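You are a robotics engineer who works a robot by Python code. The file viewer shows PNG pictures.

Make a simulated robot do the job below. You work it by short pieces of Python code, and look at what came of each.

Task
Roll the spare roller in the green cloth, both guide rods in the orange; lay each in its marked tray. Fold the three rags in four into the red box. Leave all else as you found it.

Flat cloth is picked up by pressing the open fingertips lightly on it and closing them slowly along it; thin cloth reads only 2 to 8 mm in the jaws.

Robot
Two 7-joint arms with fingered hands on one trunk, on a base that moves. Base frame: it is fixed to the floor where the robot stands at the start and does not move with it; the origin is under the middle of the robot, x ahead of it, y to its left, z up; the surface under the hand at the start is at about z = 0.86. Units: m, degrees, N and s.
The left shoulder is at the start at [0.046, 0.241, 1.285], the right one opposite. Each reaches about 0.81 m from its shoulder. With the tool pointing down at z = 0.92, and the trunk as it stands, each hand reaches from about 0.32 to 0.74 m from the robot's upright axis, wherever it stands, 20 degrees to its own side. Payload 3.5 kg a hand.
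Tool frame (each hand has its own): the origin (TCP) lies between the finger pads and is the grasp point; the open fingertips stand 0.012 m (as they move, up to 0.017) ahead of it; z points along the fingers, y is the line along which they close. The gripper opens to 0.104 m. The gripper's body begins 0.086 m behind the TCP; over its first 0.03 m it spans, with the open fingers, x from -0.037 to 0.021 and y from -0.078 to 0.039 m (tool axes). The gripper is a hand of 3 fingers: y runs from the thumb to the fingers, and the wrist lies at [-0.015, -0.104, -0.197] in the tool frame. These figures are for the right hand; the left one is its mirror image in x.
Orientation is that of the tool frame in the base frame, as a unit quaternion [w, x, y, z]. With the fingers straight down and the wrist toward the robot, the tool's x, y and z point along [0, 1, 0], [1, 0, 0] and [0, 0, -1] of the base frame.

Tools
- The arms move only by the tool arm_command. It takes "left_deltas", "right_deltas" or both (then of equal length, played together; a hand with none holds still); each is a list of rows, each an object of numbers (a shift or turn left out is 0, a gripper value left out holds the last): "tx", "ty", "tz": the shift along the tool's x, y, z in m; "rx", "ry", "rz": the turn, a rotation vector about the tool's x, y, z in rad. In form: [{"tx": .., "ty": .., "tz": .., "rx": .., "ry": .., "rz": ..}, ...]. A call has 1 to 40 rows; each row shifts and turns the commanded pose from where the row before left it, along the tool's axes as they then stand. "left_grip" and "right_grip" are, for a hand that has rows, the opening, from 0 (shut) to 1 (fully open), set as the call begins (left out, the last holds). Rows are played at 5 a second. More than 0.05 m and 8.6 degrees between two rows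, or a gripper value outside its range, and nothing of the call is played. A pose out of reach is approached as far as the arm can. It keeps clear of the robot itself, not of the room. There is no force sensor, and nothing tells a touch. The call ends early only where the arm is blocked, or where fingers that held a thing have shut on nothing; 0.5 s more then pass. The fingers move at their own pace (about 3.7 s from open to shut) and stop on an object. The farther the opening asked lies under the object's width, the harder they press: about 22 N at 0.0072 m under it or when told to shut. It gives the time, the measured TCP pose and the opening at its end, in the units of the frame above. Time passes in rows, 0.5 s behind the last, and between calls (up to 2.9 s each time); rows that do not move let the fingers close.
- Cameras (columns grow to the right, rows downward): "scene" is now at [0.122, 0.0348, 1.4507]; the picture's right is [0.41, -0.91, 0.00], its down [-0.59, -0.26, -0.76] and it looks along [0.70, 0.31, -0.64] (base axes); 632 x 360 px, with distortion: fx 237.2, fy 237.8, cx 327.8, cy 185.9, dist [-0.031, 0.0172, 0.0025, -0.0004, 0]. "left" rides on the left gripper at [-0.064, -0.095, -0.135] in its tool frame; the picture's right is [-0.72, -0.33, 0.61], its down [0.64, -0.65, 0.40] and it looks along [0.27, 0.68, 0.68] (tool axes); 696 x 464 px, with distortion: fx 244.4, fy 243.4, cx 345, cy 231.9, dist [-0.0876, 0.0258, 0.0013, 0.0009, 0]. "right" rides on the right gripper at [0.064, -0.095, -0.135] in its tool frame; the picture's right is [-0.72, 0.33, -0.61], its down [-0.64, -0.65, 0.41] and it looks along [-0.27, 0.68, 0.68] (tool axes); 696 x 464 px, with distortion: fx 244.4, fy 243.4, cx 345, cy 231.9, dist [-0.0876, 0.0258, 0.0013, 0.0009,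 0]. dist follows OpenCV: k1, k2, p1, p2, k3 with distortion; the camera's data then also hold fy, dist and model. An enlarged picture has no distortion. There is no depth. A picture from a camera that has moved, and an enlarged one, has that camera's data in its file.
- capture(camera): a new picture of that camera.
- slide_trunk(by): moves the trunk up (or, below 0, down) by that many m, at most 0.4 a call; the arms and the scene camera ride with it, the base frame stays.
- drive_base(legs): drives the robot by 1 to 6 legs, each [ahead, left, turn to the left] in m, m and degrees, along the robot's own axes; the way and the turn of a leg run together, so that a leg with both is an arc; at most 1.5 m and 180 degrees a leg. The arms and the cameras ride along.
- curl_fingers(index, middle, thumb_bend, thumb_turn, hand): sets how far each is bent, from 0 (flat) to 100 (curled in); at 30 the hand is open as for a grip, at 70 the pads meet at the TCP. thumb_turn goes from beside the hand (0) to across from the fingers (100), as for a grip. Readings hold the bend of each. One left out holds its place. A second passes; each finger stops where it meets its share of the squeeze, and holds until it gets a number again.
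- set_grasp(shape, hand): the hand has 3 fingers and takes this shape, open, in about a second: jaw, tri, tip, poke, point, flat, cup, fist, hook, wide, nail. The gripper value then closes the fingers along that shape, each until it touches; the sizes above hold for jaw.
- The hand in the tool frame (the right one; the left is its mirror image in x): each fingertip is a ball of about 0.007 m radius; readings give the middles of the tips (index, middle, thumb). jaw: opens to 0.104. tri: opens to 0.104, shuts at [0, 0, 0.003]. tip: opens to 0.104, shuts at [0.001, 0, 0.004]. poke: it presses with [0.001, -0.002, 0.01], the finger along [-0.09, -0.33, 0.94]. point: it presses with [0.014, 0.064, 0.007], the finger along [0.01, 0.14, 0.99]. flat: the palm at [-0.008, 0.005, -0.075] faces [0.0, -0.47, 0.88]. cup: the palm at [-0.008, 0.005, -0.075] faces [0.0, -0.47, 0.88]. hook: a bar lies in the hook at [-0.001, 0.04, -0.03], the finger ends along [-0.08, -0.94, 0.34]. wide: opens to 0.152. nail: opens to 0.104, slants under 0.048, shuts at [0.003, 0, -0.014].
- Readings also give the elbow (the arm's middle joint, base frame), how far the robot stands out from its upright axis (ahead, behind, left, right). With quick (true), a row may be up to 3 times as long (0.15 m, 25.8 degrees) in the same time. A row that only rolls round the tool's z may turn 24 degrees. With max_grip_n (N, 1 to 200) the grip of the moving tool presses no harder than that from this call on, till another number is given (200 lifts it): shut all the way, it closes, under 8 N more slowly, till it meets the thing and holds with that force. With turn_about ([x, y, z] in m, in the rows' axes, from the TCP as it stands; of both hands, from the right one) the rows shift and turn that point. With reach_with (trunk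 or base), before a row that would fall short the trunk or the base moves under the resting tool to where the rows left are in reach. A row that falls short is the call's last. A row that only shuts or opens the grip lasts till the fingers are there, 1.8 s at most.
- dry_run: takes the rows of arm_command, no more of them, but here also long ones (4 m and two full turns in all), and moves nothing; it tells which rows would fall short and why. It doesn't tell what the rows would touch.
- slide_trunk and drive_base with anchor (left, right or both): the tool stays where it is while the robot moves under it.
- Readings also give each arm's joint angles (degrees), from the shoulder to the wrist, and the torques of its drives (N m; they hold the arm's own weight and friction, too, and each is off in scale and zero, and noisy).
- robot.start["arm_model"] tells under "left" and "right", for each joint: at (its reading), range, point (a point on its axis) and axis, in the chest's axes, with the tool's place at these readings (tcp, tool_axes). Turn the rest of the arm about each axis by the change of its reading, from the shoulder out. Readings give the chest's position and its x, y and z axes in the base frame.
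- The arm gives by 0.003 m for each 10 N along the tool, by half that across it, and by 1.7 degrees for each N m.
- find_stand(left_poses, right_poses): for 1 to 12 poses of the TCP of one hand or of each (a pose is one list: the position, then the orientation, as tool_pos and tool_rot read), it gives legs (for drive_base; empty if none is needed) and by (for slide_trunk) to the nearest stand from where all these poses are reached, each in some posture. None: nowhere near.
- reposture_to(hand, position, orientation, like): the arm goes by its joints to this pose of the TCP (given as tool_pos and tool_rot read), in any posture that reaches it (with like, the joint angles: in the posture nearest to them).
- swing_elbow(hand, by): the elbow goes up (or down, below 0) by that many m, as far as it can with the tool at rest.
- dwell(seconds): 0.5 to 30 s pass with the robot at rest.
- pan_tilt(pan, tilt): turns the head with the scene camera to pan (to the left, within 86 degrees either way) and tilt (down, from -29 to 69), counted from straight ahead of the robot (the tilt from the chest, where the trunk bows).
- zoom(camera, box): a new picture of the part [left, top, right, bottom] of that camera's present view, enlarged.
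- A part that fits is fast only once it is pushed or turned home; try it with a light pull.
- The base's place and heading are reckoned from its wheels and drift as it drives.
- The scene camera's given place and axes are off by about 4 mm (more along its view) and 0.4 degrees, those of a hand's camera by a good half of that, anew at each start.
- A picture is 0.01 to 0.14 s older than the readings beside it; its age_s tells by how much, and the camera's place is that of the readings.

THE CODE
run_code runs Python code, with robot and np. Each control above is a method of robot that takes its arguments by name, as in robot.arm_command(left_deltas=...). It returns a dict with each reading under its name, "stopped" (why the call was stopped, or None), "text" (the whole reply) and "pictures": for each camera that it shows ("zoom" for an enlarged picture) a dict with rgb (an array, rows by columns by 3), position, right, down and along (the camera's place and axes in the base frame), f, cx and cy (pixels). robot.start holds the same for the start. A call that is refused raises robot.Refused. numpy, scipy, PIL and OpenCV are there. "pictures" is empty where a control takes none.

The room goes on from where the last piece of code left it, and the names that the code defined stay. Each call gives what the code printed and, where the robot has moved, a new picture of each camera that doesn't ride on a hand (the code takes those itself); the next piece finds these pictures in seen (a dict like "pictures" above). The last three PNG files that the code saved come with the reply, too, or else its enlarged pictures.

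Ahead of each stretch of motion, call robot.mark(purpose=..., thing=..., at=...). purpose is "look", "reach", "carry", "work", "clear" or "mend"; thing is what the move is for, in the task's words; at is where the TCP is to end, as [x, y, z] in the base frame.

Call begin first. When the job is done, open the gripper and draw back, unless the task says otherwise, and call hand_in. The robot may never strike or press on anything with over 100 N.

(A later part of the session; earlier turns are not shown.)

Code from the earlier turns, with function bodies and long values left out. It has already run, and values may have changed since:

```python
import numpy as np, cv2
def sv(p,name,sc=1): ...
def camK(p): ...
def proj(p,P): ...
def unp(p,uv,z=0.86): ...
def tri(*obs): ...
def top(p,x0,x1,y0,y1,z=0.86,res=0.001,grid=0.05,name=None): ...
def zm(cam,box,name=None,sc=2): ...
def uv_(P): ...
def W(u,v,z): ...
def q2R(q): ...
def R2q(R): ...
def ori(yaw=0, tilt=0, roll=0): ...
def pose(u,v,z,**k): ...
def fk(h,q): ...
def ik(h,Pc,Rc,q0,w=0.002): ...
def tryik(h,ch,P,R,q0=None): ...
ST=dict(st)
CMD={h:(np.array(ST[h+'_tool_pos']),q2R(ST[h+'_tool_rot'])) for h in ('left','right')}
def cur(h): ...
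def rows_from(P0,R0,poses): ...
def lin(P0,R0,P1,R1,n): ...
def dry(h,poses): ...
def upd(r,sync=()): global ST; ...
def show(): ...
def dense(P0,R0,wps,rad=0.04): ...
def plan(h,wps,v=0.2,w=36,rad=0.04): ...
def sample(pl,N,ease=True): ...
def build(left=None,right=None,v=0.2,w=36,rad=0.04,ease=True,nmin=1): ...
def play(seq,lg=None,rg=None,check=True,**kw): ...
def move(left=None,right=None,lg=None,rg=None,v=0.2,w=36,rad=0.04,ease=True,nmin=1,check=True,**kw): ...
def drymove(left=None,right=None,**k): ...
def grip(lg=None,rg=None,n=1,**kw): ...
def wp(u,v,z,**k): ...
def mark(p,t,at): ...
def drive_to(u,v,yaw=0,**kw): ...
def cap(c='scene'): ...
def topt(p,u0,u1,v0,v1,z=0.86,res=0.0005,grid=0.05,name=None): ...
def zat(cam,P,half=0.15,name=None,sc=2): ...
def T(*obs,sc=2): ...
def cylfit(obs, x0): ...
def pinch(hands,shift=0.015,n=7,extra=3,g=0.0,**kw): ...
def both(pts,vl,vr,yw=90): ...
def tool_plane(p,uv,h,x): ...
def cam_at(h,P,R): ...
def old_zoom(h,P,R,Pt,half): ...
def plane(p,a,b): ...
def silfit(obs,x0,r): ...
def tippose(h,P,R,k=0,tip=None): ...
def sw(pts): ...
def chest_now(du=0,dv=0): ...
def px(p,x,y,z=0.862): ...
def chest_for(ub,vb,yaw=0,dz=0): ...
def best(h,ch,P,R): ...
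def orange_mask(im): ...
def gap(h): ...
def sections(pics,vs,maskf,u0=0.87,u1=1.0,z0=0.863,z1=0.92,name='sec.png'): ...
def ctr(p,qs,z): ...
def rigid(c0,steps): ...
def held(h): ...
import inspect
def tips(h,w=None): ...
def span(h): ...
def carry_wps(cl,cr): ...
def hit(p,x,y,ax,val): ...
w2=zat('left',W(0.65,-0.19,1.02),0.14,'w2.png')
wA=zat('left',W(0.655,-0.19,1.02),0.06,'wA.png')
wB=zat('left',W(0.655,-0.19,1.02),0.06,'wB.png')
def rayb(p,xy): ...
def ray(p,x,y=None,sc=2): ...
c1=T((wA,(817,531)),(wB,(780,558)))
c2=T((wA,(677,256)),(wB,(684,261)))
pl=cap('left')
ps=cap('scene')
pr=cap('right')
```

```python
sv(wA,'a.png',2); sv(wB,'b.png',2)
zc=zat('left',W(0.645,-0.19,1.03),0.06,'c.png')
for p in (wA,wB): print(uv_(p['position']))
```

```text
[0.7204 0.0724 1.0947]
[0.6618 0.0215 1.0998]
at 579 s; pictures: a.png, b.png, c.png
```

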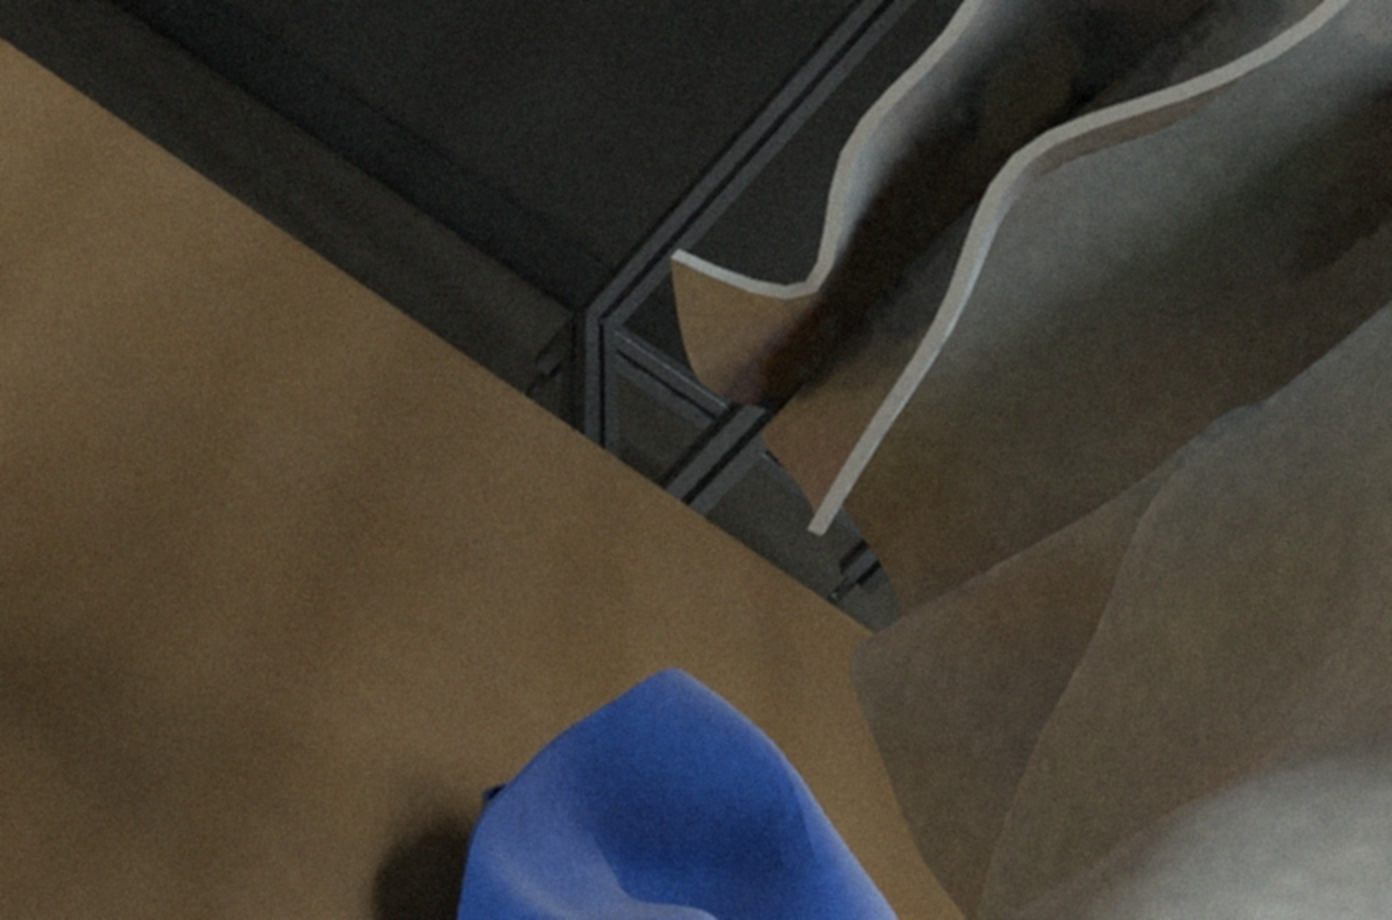

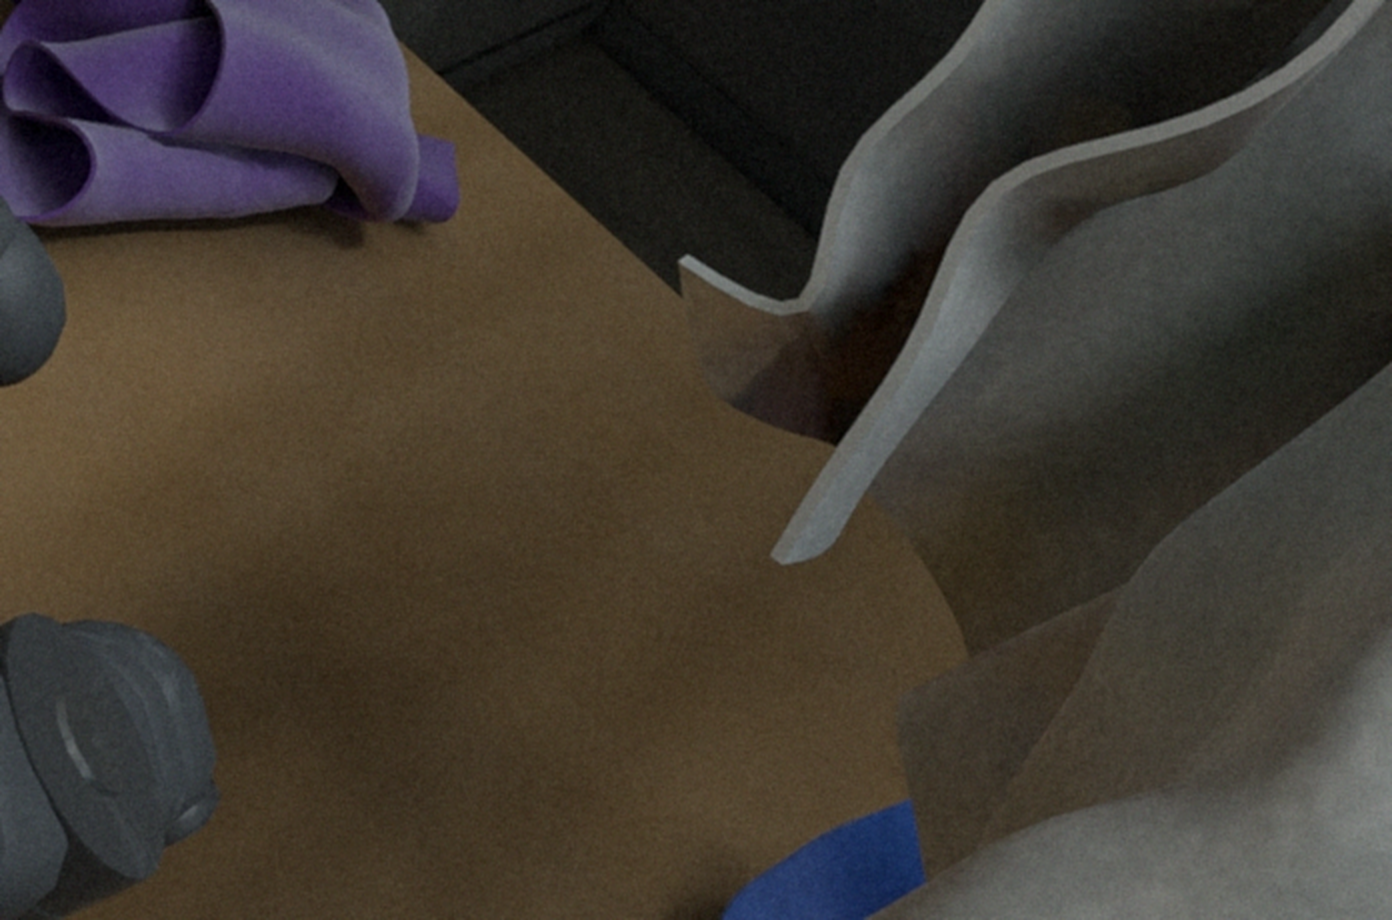

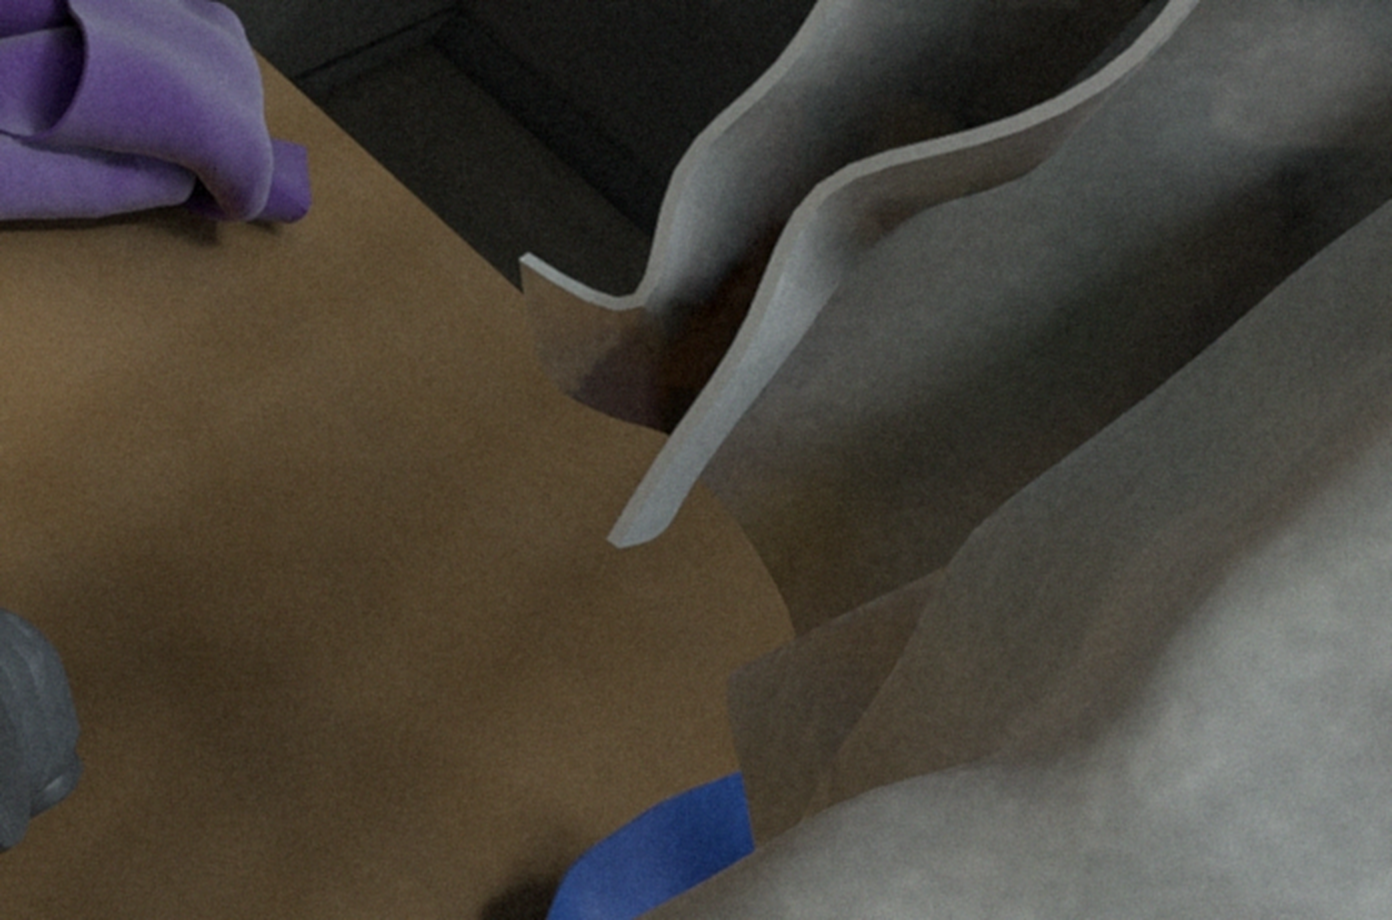

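```python
print('C2 bend'); T((wA,(800,292)),(wB,(790,307)))
print('C2 up'); T((wA,(850,150)),(wB,(858,145)))
print('fold corner'); T((wA,(853,655)),(wB,(900,705)))
print('fold kink'); T((wA,(1165,485)),(wB,(1150,555)))
for xy in [(1390,365),(1150,550),(1115,590),(1000,645),(905,695)]:
    print(xy,[hit(wB,*xy,1,v).round(3) for v in (-0.17,-0.19,-0.21)])
for xy in [(700,370),(750,410),(830,445),(920,540)]:
    print('bottom',xy,[hit(wB,*xy,1,v).round(3) for v in (-0.2,-0.22,-0.24)])
print('C2 bottom'); T((wA,(715,395)),(wB,(720,395)))
print(ST['left_fingertips'])
```

```text
C2 bend
[ 0.6582 -0.1888  1.0381] [0.0007, 0.0007]
C2 up
[ 0.6635 -0.1899  1.0512] [0.0004, 0.0004]
fold corner
[ 0.6228 -0.2195  1.0053] [0.0003, 0.0003]
fold kink
[ 0.624  -0.192   1.0416] [0.0002, 0.0002]
(1390, 365) [array([ 0.628, -0.17 ,  1.069]), array([ 0.624, -0.19 ,  1.066]), array([ 0.62 , -0.21 ,  1.063])]
(1150, 550) [array([ 0.628, -0.17 ,  1.048]), array([ 0.625, -0.19 ,  1.042]), array([ 0.621, -0.21 ,  1.037])]
(1115, 590) [array([ 0.628, -0.17 ,  1.044]), array([ 0.624, -0.19 ,  1.038]), array([ 0.62 , -0.21 ,  1.032])]
(1000, 645) [array([ 0.63 , -0.17 ,  1.034]), array([ 0.626, -0.19 ,  1.027]), array([ 0.623, -0.21 ,  1.021])]
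(905, 695) [array([ 0.631, -0.17 ,  1.026]), array([ 0.628, -0.19 ,  1.018]), array([ 0.625, -0.21 ,  1.01 ])]
bottom (700, 370) [array([ 0.659, -0.2  ,  1.024]), array([ 0.659, -0.22 ,  1.017]), array([ 0.659, -0.24 ,  1.01 ])]
bottom (750, 410) [array([ 0.654, -0.2  ,  1.024]), array([ 0.653, -0.22 ,  1.017]), array([ 0.652, -0.24 ,  1.01 ])]
bottom (830, 445) [array([ 0.647, -0.2  ,  1.027]), array([ 0.645, -0.22 ,  1.02 ]), array([ 0.644, -0.24 ,  1.014])]
bottom (920, 540) [array([ 0.636, -0.2  ,  1.026]), array([ 0.633, -0.22 ,  1.019]), array([ 0.631, -0.24 ,  1.013])]
C2 bottom
[ 0.6566 -0.1929  1.0258] [0.0001, 0.0001]
[[-0.006, 0.018, 0.0047], [0.0107, 0.0188, 0.0043], [0.0005, -0.0192, 0.0038]]
at 579 s; pictures: none, as the robot has not moved
```

```python
o=dict(yaw=-15,roll=-75,tilt=-8)
g=wp(0.6425,-0.190,1.039,**o)
print(tips('left',g).round(4))
pre=wp(0.6475,-0.164,1.041,**o)
print(drymove(left=[pre,g]))
mark('reach','white rag',g)
move(left=[pre],lg=0.125,v=0.1)
show(); print(tips('left').round(4), ST['left_fingertips'])
wC=zat('left',W(0.645,-0.18,1.035),0.05,'c.png')
print((proj(wC,[W(*t) for t in tips('left')])*2).round())
print((proj(wC,[W(*t) for t in tips('left',g)])*2).round())
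```

```text
[[ 0.6588 -0.2007  1.041 ]
 [ 0.6586 -0.1957  1.025 ]
 [ 0.623  -0.1884  1.0402]]
every row is in reach
left fingertips at the last pose, as now bent (base frame): [[0.62, -0.301, 1.04], [0.62, -0.296, 1.024], [0.587, -0.283, 1.04]]
left uvz [ 0.6482 -0.164   1.0402] cmd-meas [-0.0007  0.      0.0008] dang 0.3 open 0.0123 jaw q [84, 54, -86, 113, 114, -16, 51] elb [0.44 0.27 1.12]
right uvz [ 0.6206 -0.1997  1.2798] cmd-meas [-0.0006 -0.0003  0.0002] dang 0.3 open 0.0002 jaw q [126, 20, -65, 86, 105, -85, -8] elb [ 0.5  -0.51  1.31]
base [ 0.1713 -0.1945] -8.3 chest z 1.1697 t 580.7
[[ 0.6611 -0.1734  1.043 ]
 [ 0.6588 -0.1678  1.0268]
 [ 0.6342 -0.1629  1.0413]] [[-0.0062, 0.0143, 0.0043], [0.0111, 0.013, 0.0039], [0.0002, -0.0139, 0.0027]]
[[602. 220.]
 [437. 370.]
 [670. 581.]]
[[836. 270.]
 [680. 406.]
 [921. 602.]]
at 581 s; pictures: scene, c.png
```

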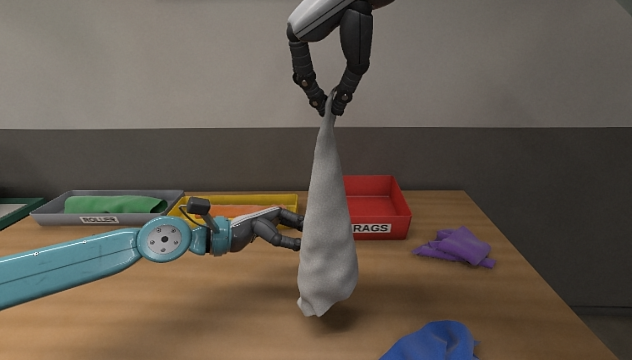

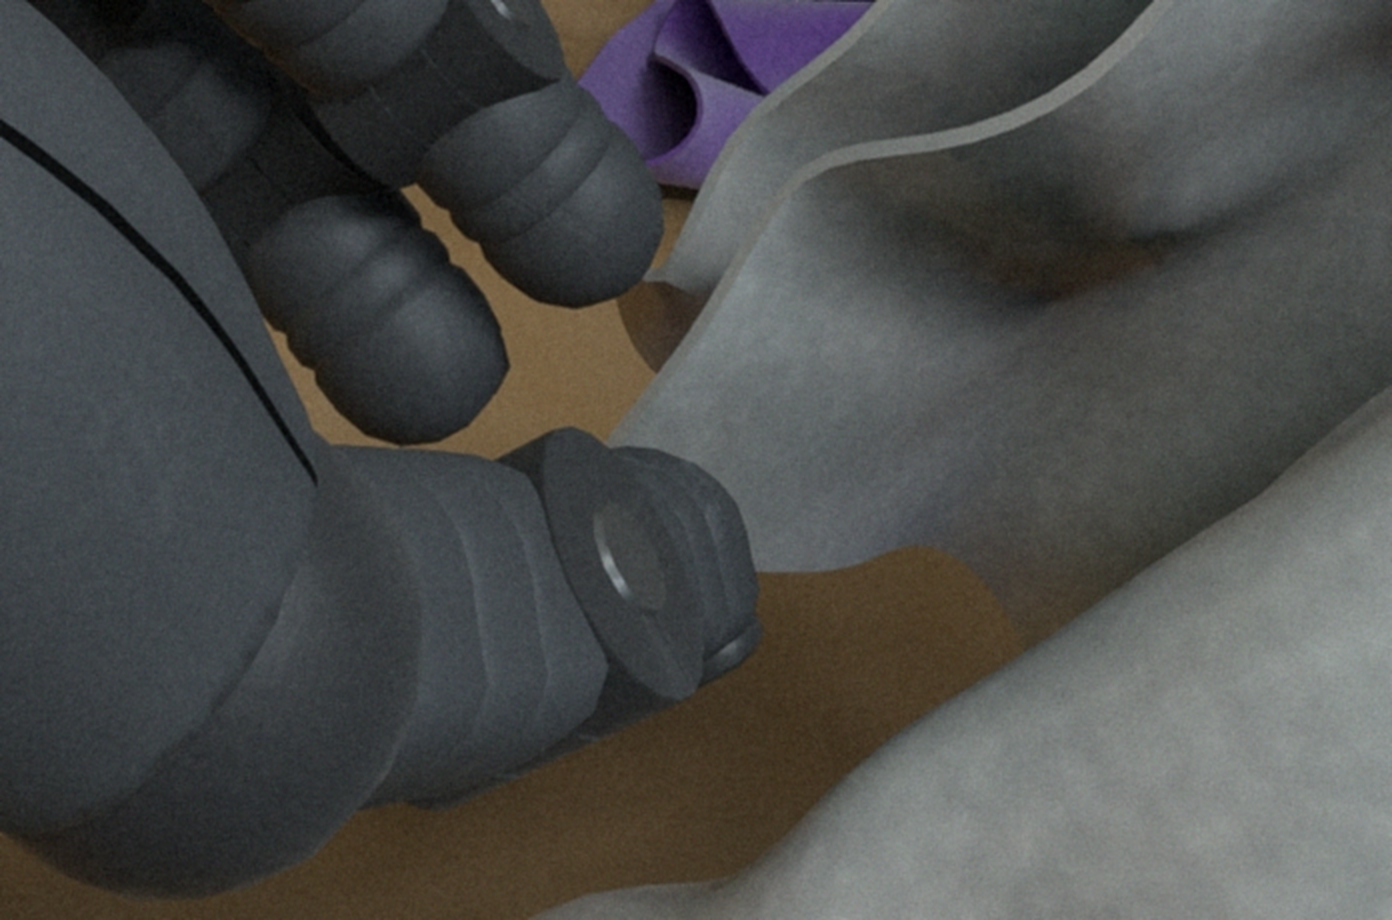

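```python
T((wC,(800,178)),(wB,(997,187)),(wA,(1020,160)))
T((wC,(668,278)),(wB,(790,307)),(wA,(800,292)))
T((wC,(735,135)),(wB,(858,145)),(wA,(850,150)))
print((proj(wC,[c1,c2])*2).round())
print(uv_(wC['position']))
for xy in [(578,222),(420,360)]:
    print(hit(wC,*xy,1,-0.172).round(4))
```

```text
[ 0.6547 -0.1763  1.0591] [0.0011, 0.0009, 0.0014]
[ 0.6586 -0.1839  1.0389] [0.0008, 0.0006, 0.0013]
[ 0.6637 -0.1835  1.0518] [0.0015, 0.0012, 0.001]
[[627. 539.]
 [647. 207.]]
[ 0.6002 -0.0328  1.1479]
[ 0.6617 -0.172   1.042 ]
[ 0.6623 -0.172   1.0219]
at 581 s; pictures: none, as the robot has not moved
```

```python
w1=wp(0.640,-0.168,1.040,**o); w2=wp(0.6365,-0.180,1.039,**o)
mark('reach','white rag',w2)
move(left=[w1,w2],v=0.05,rad=0.004)
wD=zat('left',W(0.645,-0.185,1.035),0.05,'d.png')
print(tips('left').round(4))
```

```text
[[ 0.65   -0.1892  1.0418]
 [ 0.6478 -0.1836  1.0256]
 [ 0.6231 -0.1787  1.0401]]
at 582 s; pictures: scene, d.png
```

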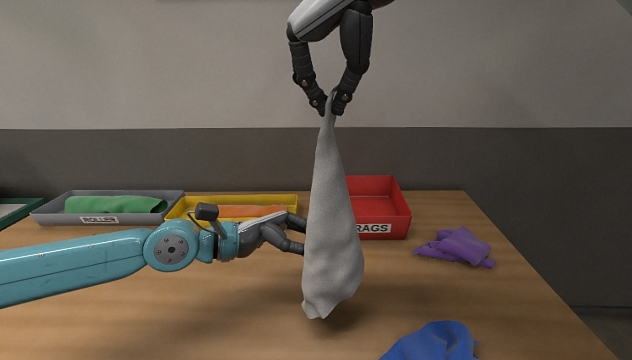

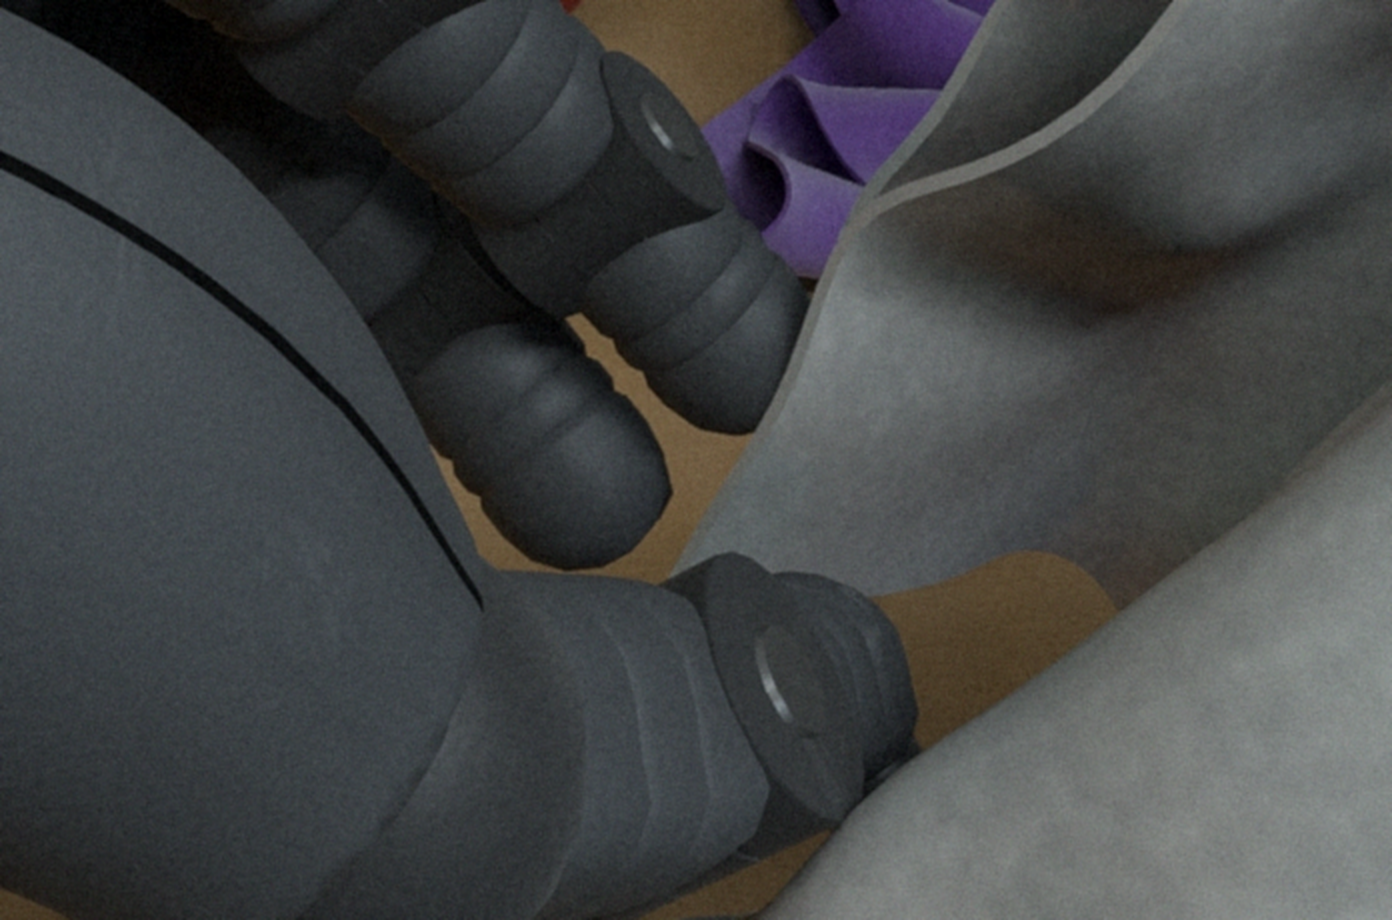

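```python
for nm,a,b,z in (('C1 bend',(800,178),(865,212),1.059),('C1 up',(1050,100),(1075,118),1.075),('edge',(610,440),(680,570),1.035),('arch',(920,547),(1030,550),1.02)):
    print(nm,hit(wC,*a,2,z).round(4),hit(wD,*b,2,z).round(4))
wE=zat('left',W(0.645,-0.185,1.035),0.05,'e.png')
zs=zat('scene',W(0.645,-0.185,1.035),0.08,'s.png')
zr=zat('right',W(0.645,-0.185,1.035),0.08,'r.png')
```

```text
C1 bend [ 0.6538 -0.1745  1.059 ] [ 0.6503 -0.1845  1.059 ]
C1 up [ 0.6487 -0.1811  1.075 ] [ 0.6463 -0.188   1.075 ]
edge [ 0.6474 -0.172   1.035 ] [ 0.6367 -0.1771  1.035 ]
arch [ 0.6384 -0.2221  1.02  ] [ 0.6387 -0.2396  1.02  ]
at 584 s; pictures: e.png, s.png, r.png
```

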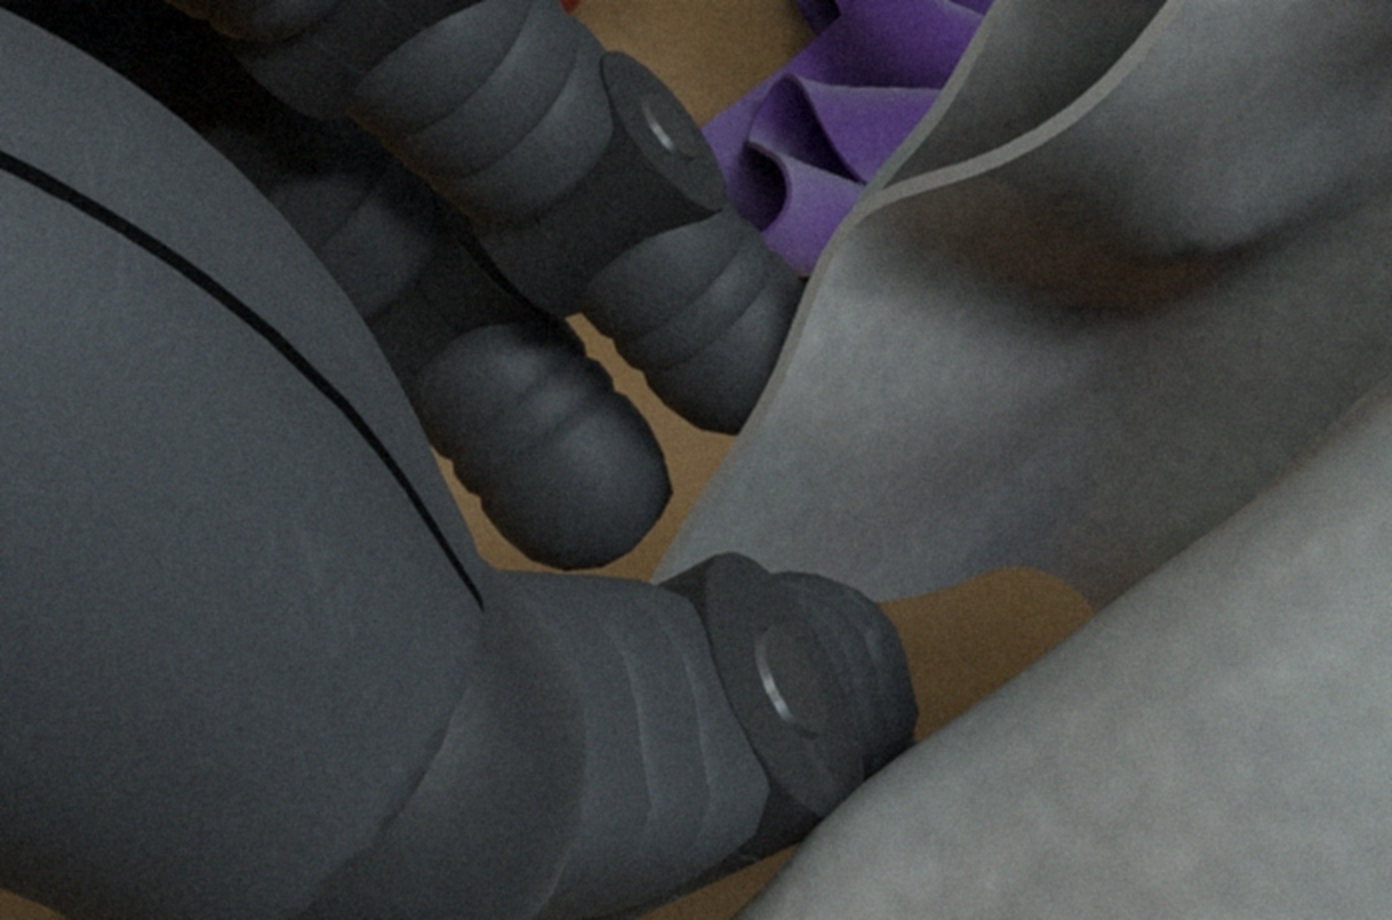

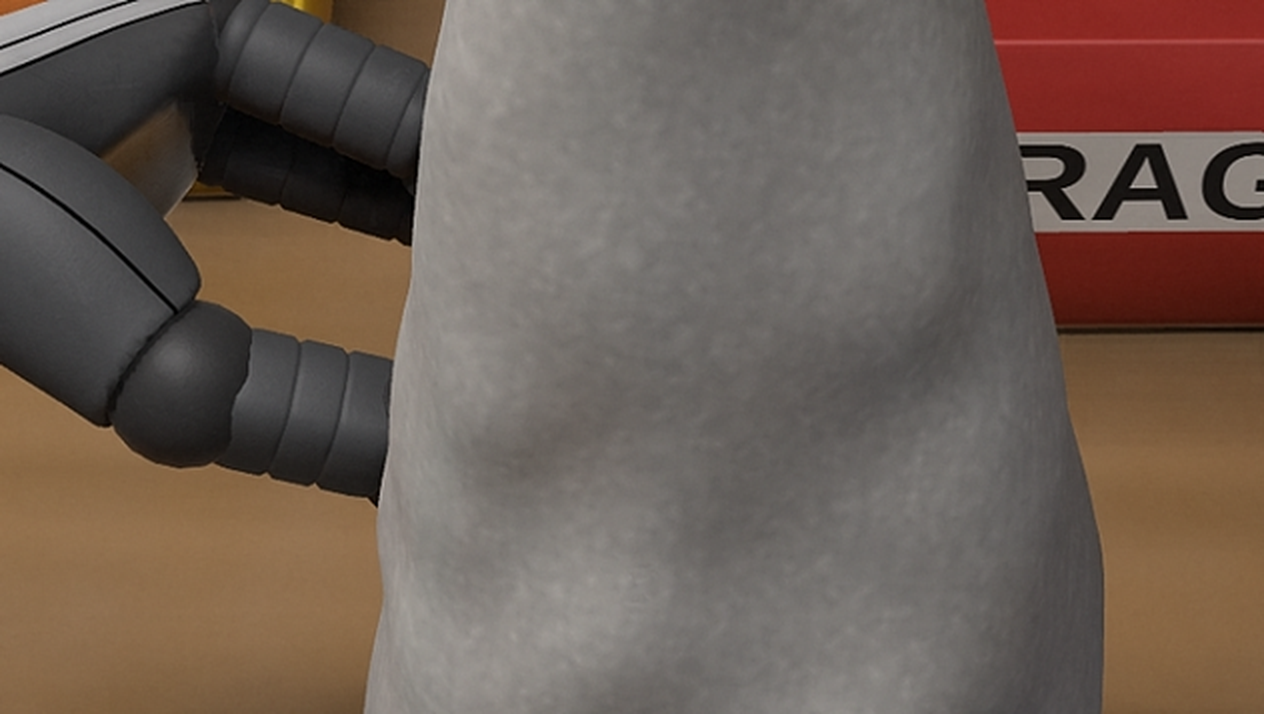

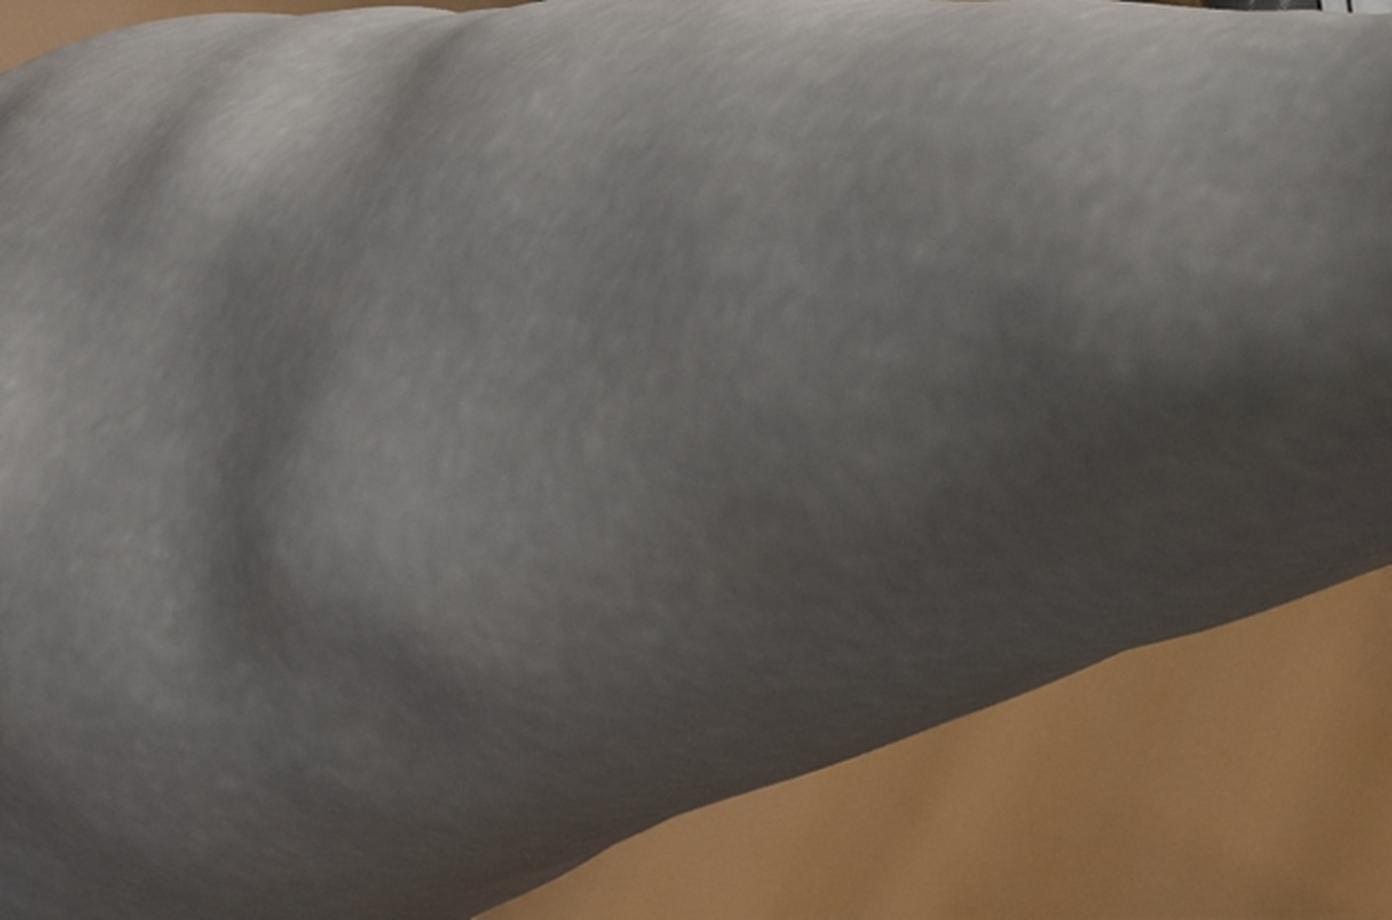

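```python
w3=wp(0.636,-0.1865,1.038,**o)
mark('reach','white rag',w3)
play({'left':[wp(0.6363,-0.1845,1.0385,**o),w3,w3,w3,w3]},lg=0.0,check=False)
print(held('left'),ST['left_opening'])
wF=zat('left',W(0.64,-0.185,1.035),0.05,'f.png')
```

```text
(0.0097, 0.0066, 0.0021) 0.0
at 585 s; pictures: scene, f.png
```

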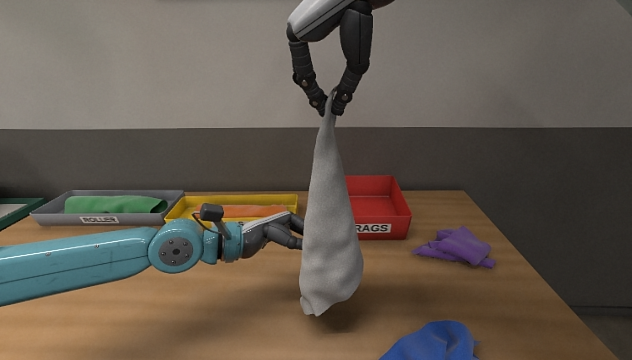

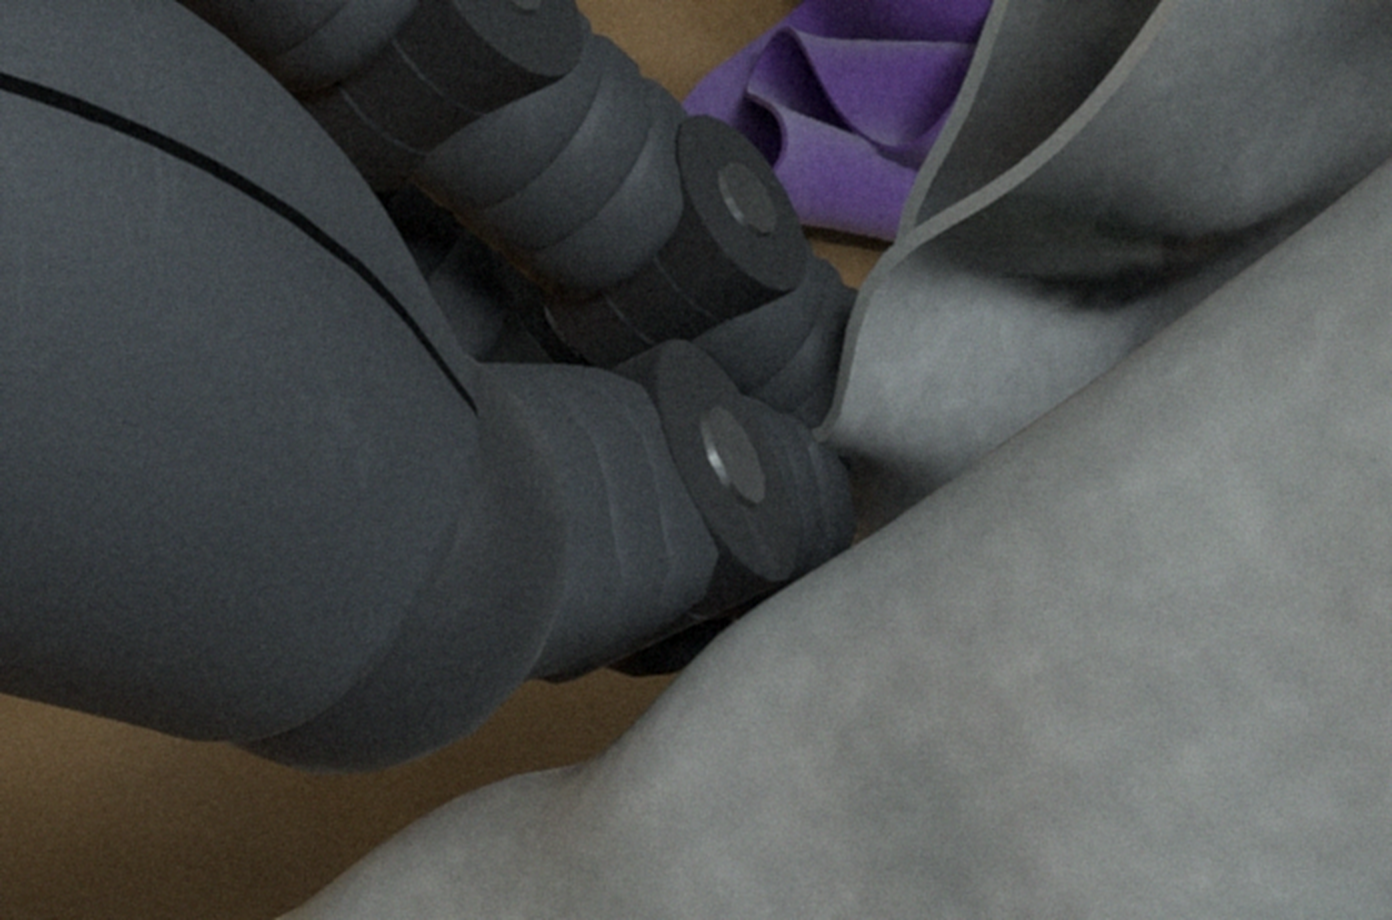

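```python
w4=wp(0.655,-0.115,1.052,yaw=-20,roll=-68,tilt=-4)
mark('work','white rag',w4)
try: move(left=[w4],v=0.12)
except RuntimeError as e: print(e)
print(held('left'),ST['left_opening'])
wG=zat('left',cur('left')[0],0.07,'f.png')
zs=zat('scene',cur('left')[0],0.12,'s.png')
```

```text
(0.0108, 0.005, -0.001) 0.0
at 589 s; pictures: scene, f.png, s.png
```

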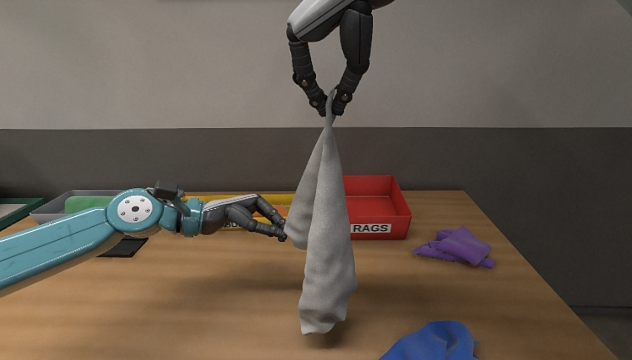

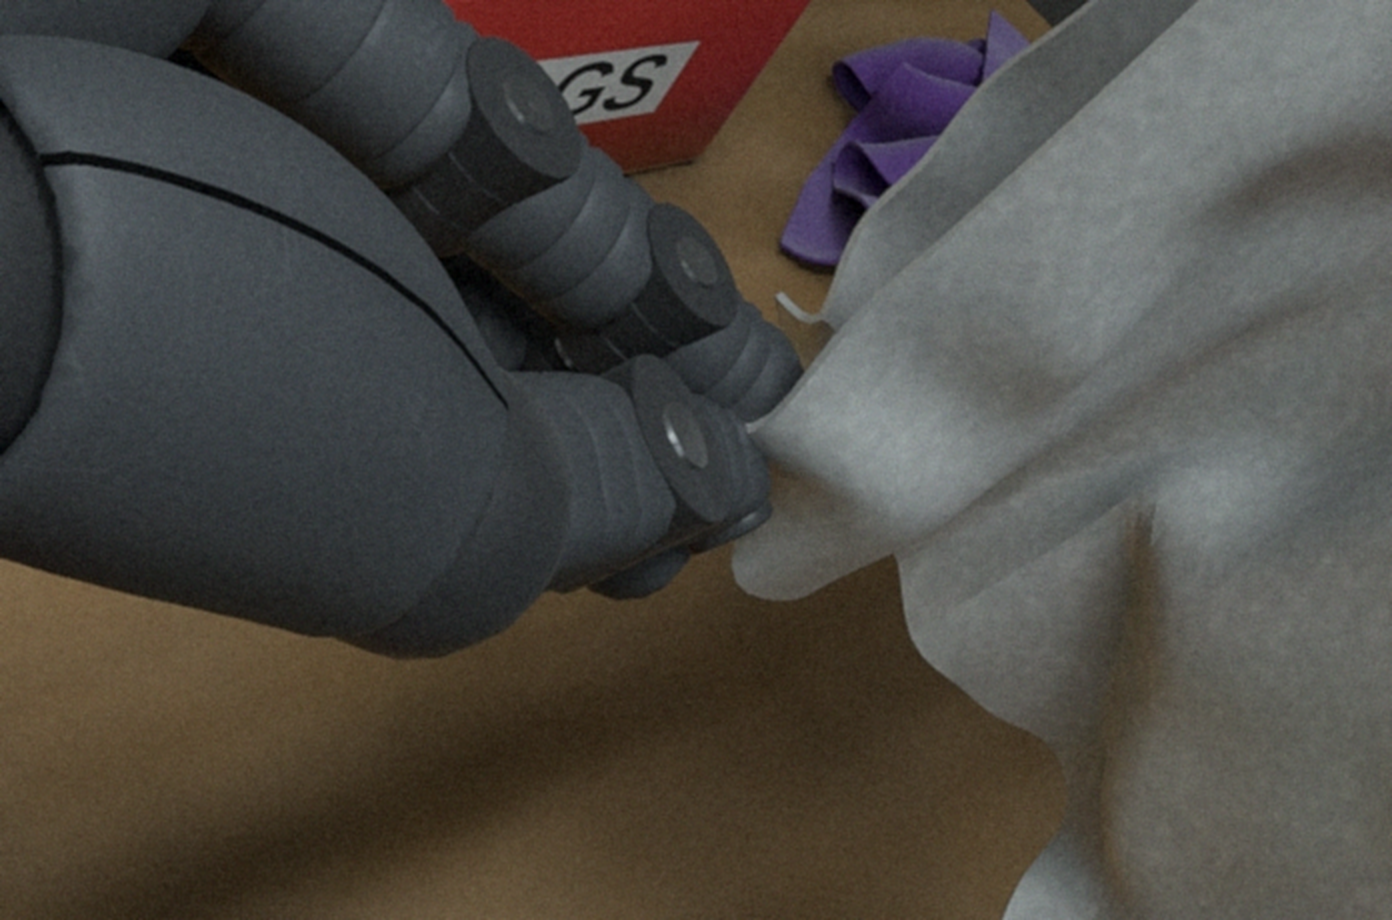

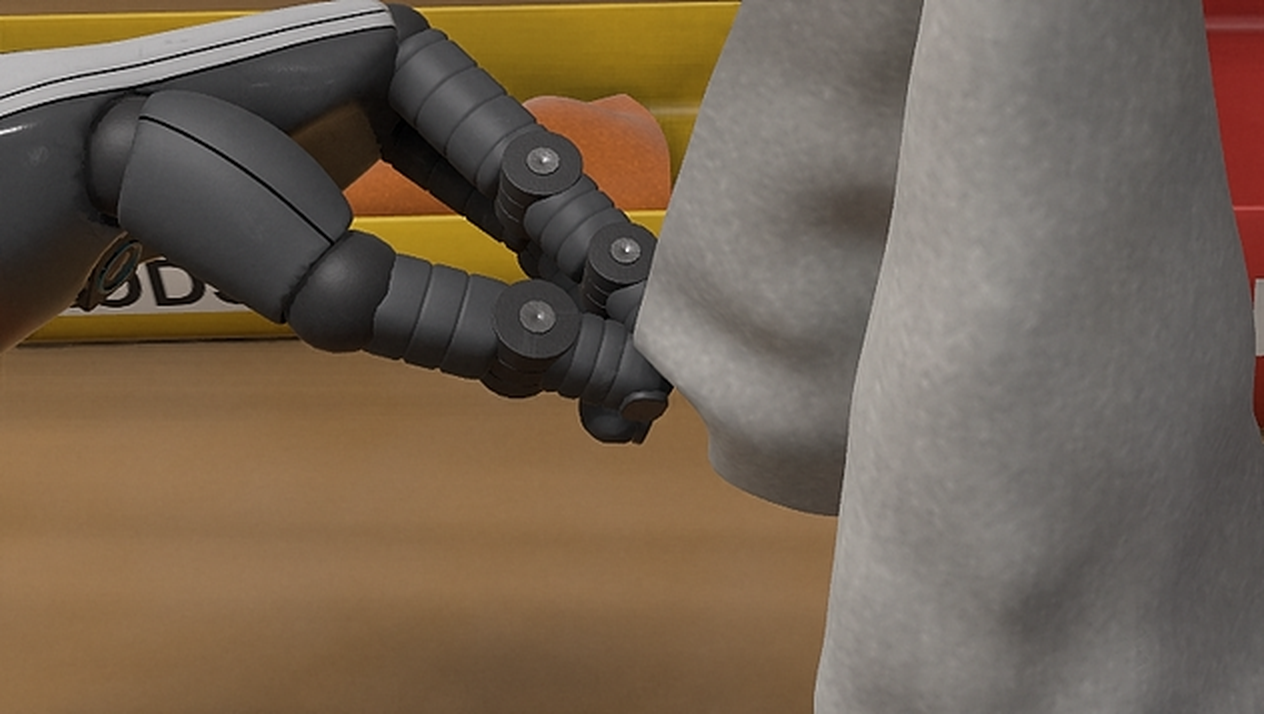

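```python
def ease(s): return s*s*(3-2*s)
def seqf(fn,N,e=True):
    out={}
    for i in range(1,N+1):
        s=i/N; s=(0.5*ease(s)+0.5*s) if e else s
        for h,w in fn(s).items(): out.setdefault(h,[]).append(w)
    return out
def dry(seq):
    return robot.dry_run(**{h+'_deltas':rows_from(*CMD[h],s[:40]) for h,s in seq.items()})['text']
lerp=lambda a,b,s: np.array(a,float)*(1-s)+np.array(b,float)*s
R0=np.array([0.62,-0.20,1.28]); L0=np.array([0.655,-0.115,1.052]); R1=np.array([0.49,-0.06,1.19])
dv=L0-R0; r0=np.linalg.norm(dv); al0=np.degrees(np.arccos(-dv[2]/r0)); az0=np.degrees(np.arctan2(dv[1],dv[0])); print(r0,al0,az0)
def fn(s):
    Rr=lerp(R0,R1,s); Rr[2]=R0[2]+(R1[2]-R0[2])*s**2
    al=np.radians(al0+(90-al0)*s); az=np.radians(az0+(45-az0)*s); r=r0-0.004*s
    Ll=Rr+r*np.array([np.sin(al)*np.cos(az),np.sin(al)*np.sin(az),-np.cos(al)])
    return {'left':wp(*Ll,yaw=-20-25*s,roll=-68+63*s,tilt=-4+9*s),'right':wp(*Rr,yaw=80-35*s,roll=-16+6*s)}
sq=seqf(fn,16)
print(dry(sq))
```

```text
0.2458332768361517 21.958056102912895 67.61986494804042
every row is in reach
left fingertips at the last pose, as now bent (base frame): [[0.666, -0.001, 1.187], [0.678, 0.014, 1.187], [0.67, 0.008, 1.187]]
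right fingertips at the last pose, as now bent (base frame): [[0.481, -0.13, 1.186], [0.486, -0.142, 1.189], [0.471, -0.139, 1.188]]
at 590 s; pictures: scene
```

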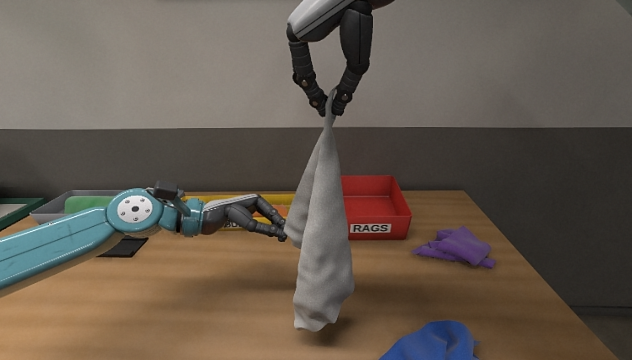

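```python
mark('work','white rag',sq['left'][-1])
try: play(sq)
except RuntimeError as e: print(e)
show(); print(held('left'),held('right'))
sv(cap('scene'),'s.png',2); sv(cap('left'),'l.png',2); sv(cap('right'),'r.png',2)
```

```text
left uvz [0.6624 0.1113 1.1891] cmd-meas [-0.0014 -0.0003  0.0009] dang 0.3 open 0.0 jaw q [110, 64, -64, 91, 110, -86, -10] elb [0.39 0.31 1.21]
right uvz [ 0.4906 -0.0598  1.1897] cmd-meas [-0.0006 -0.0002  0.0003] dang 0.4 open 0.0 jaw q [141, -2, -80, 101, 95, -80, 63] elb [ 0.47 -0.39  1.37]
base [ 0.1713 -0.1944] -8.3 chest z 1.1711 t 593.8
(0.0105, 0.0049, -0.003) (0.0141, 0.0102, 0.0099)
at 596 s; pictures: scene, s.png, l.png, r.png
```

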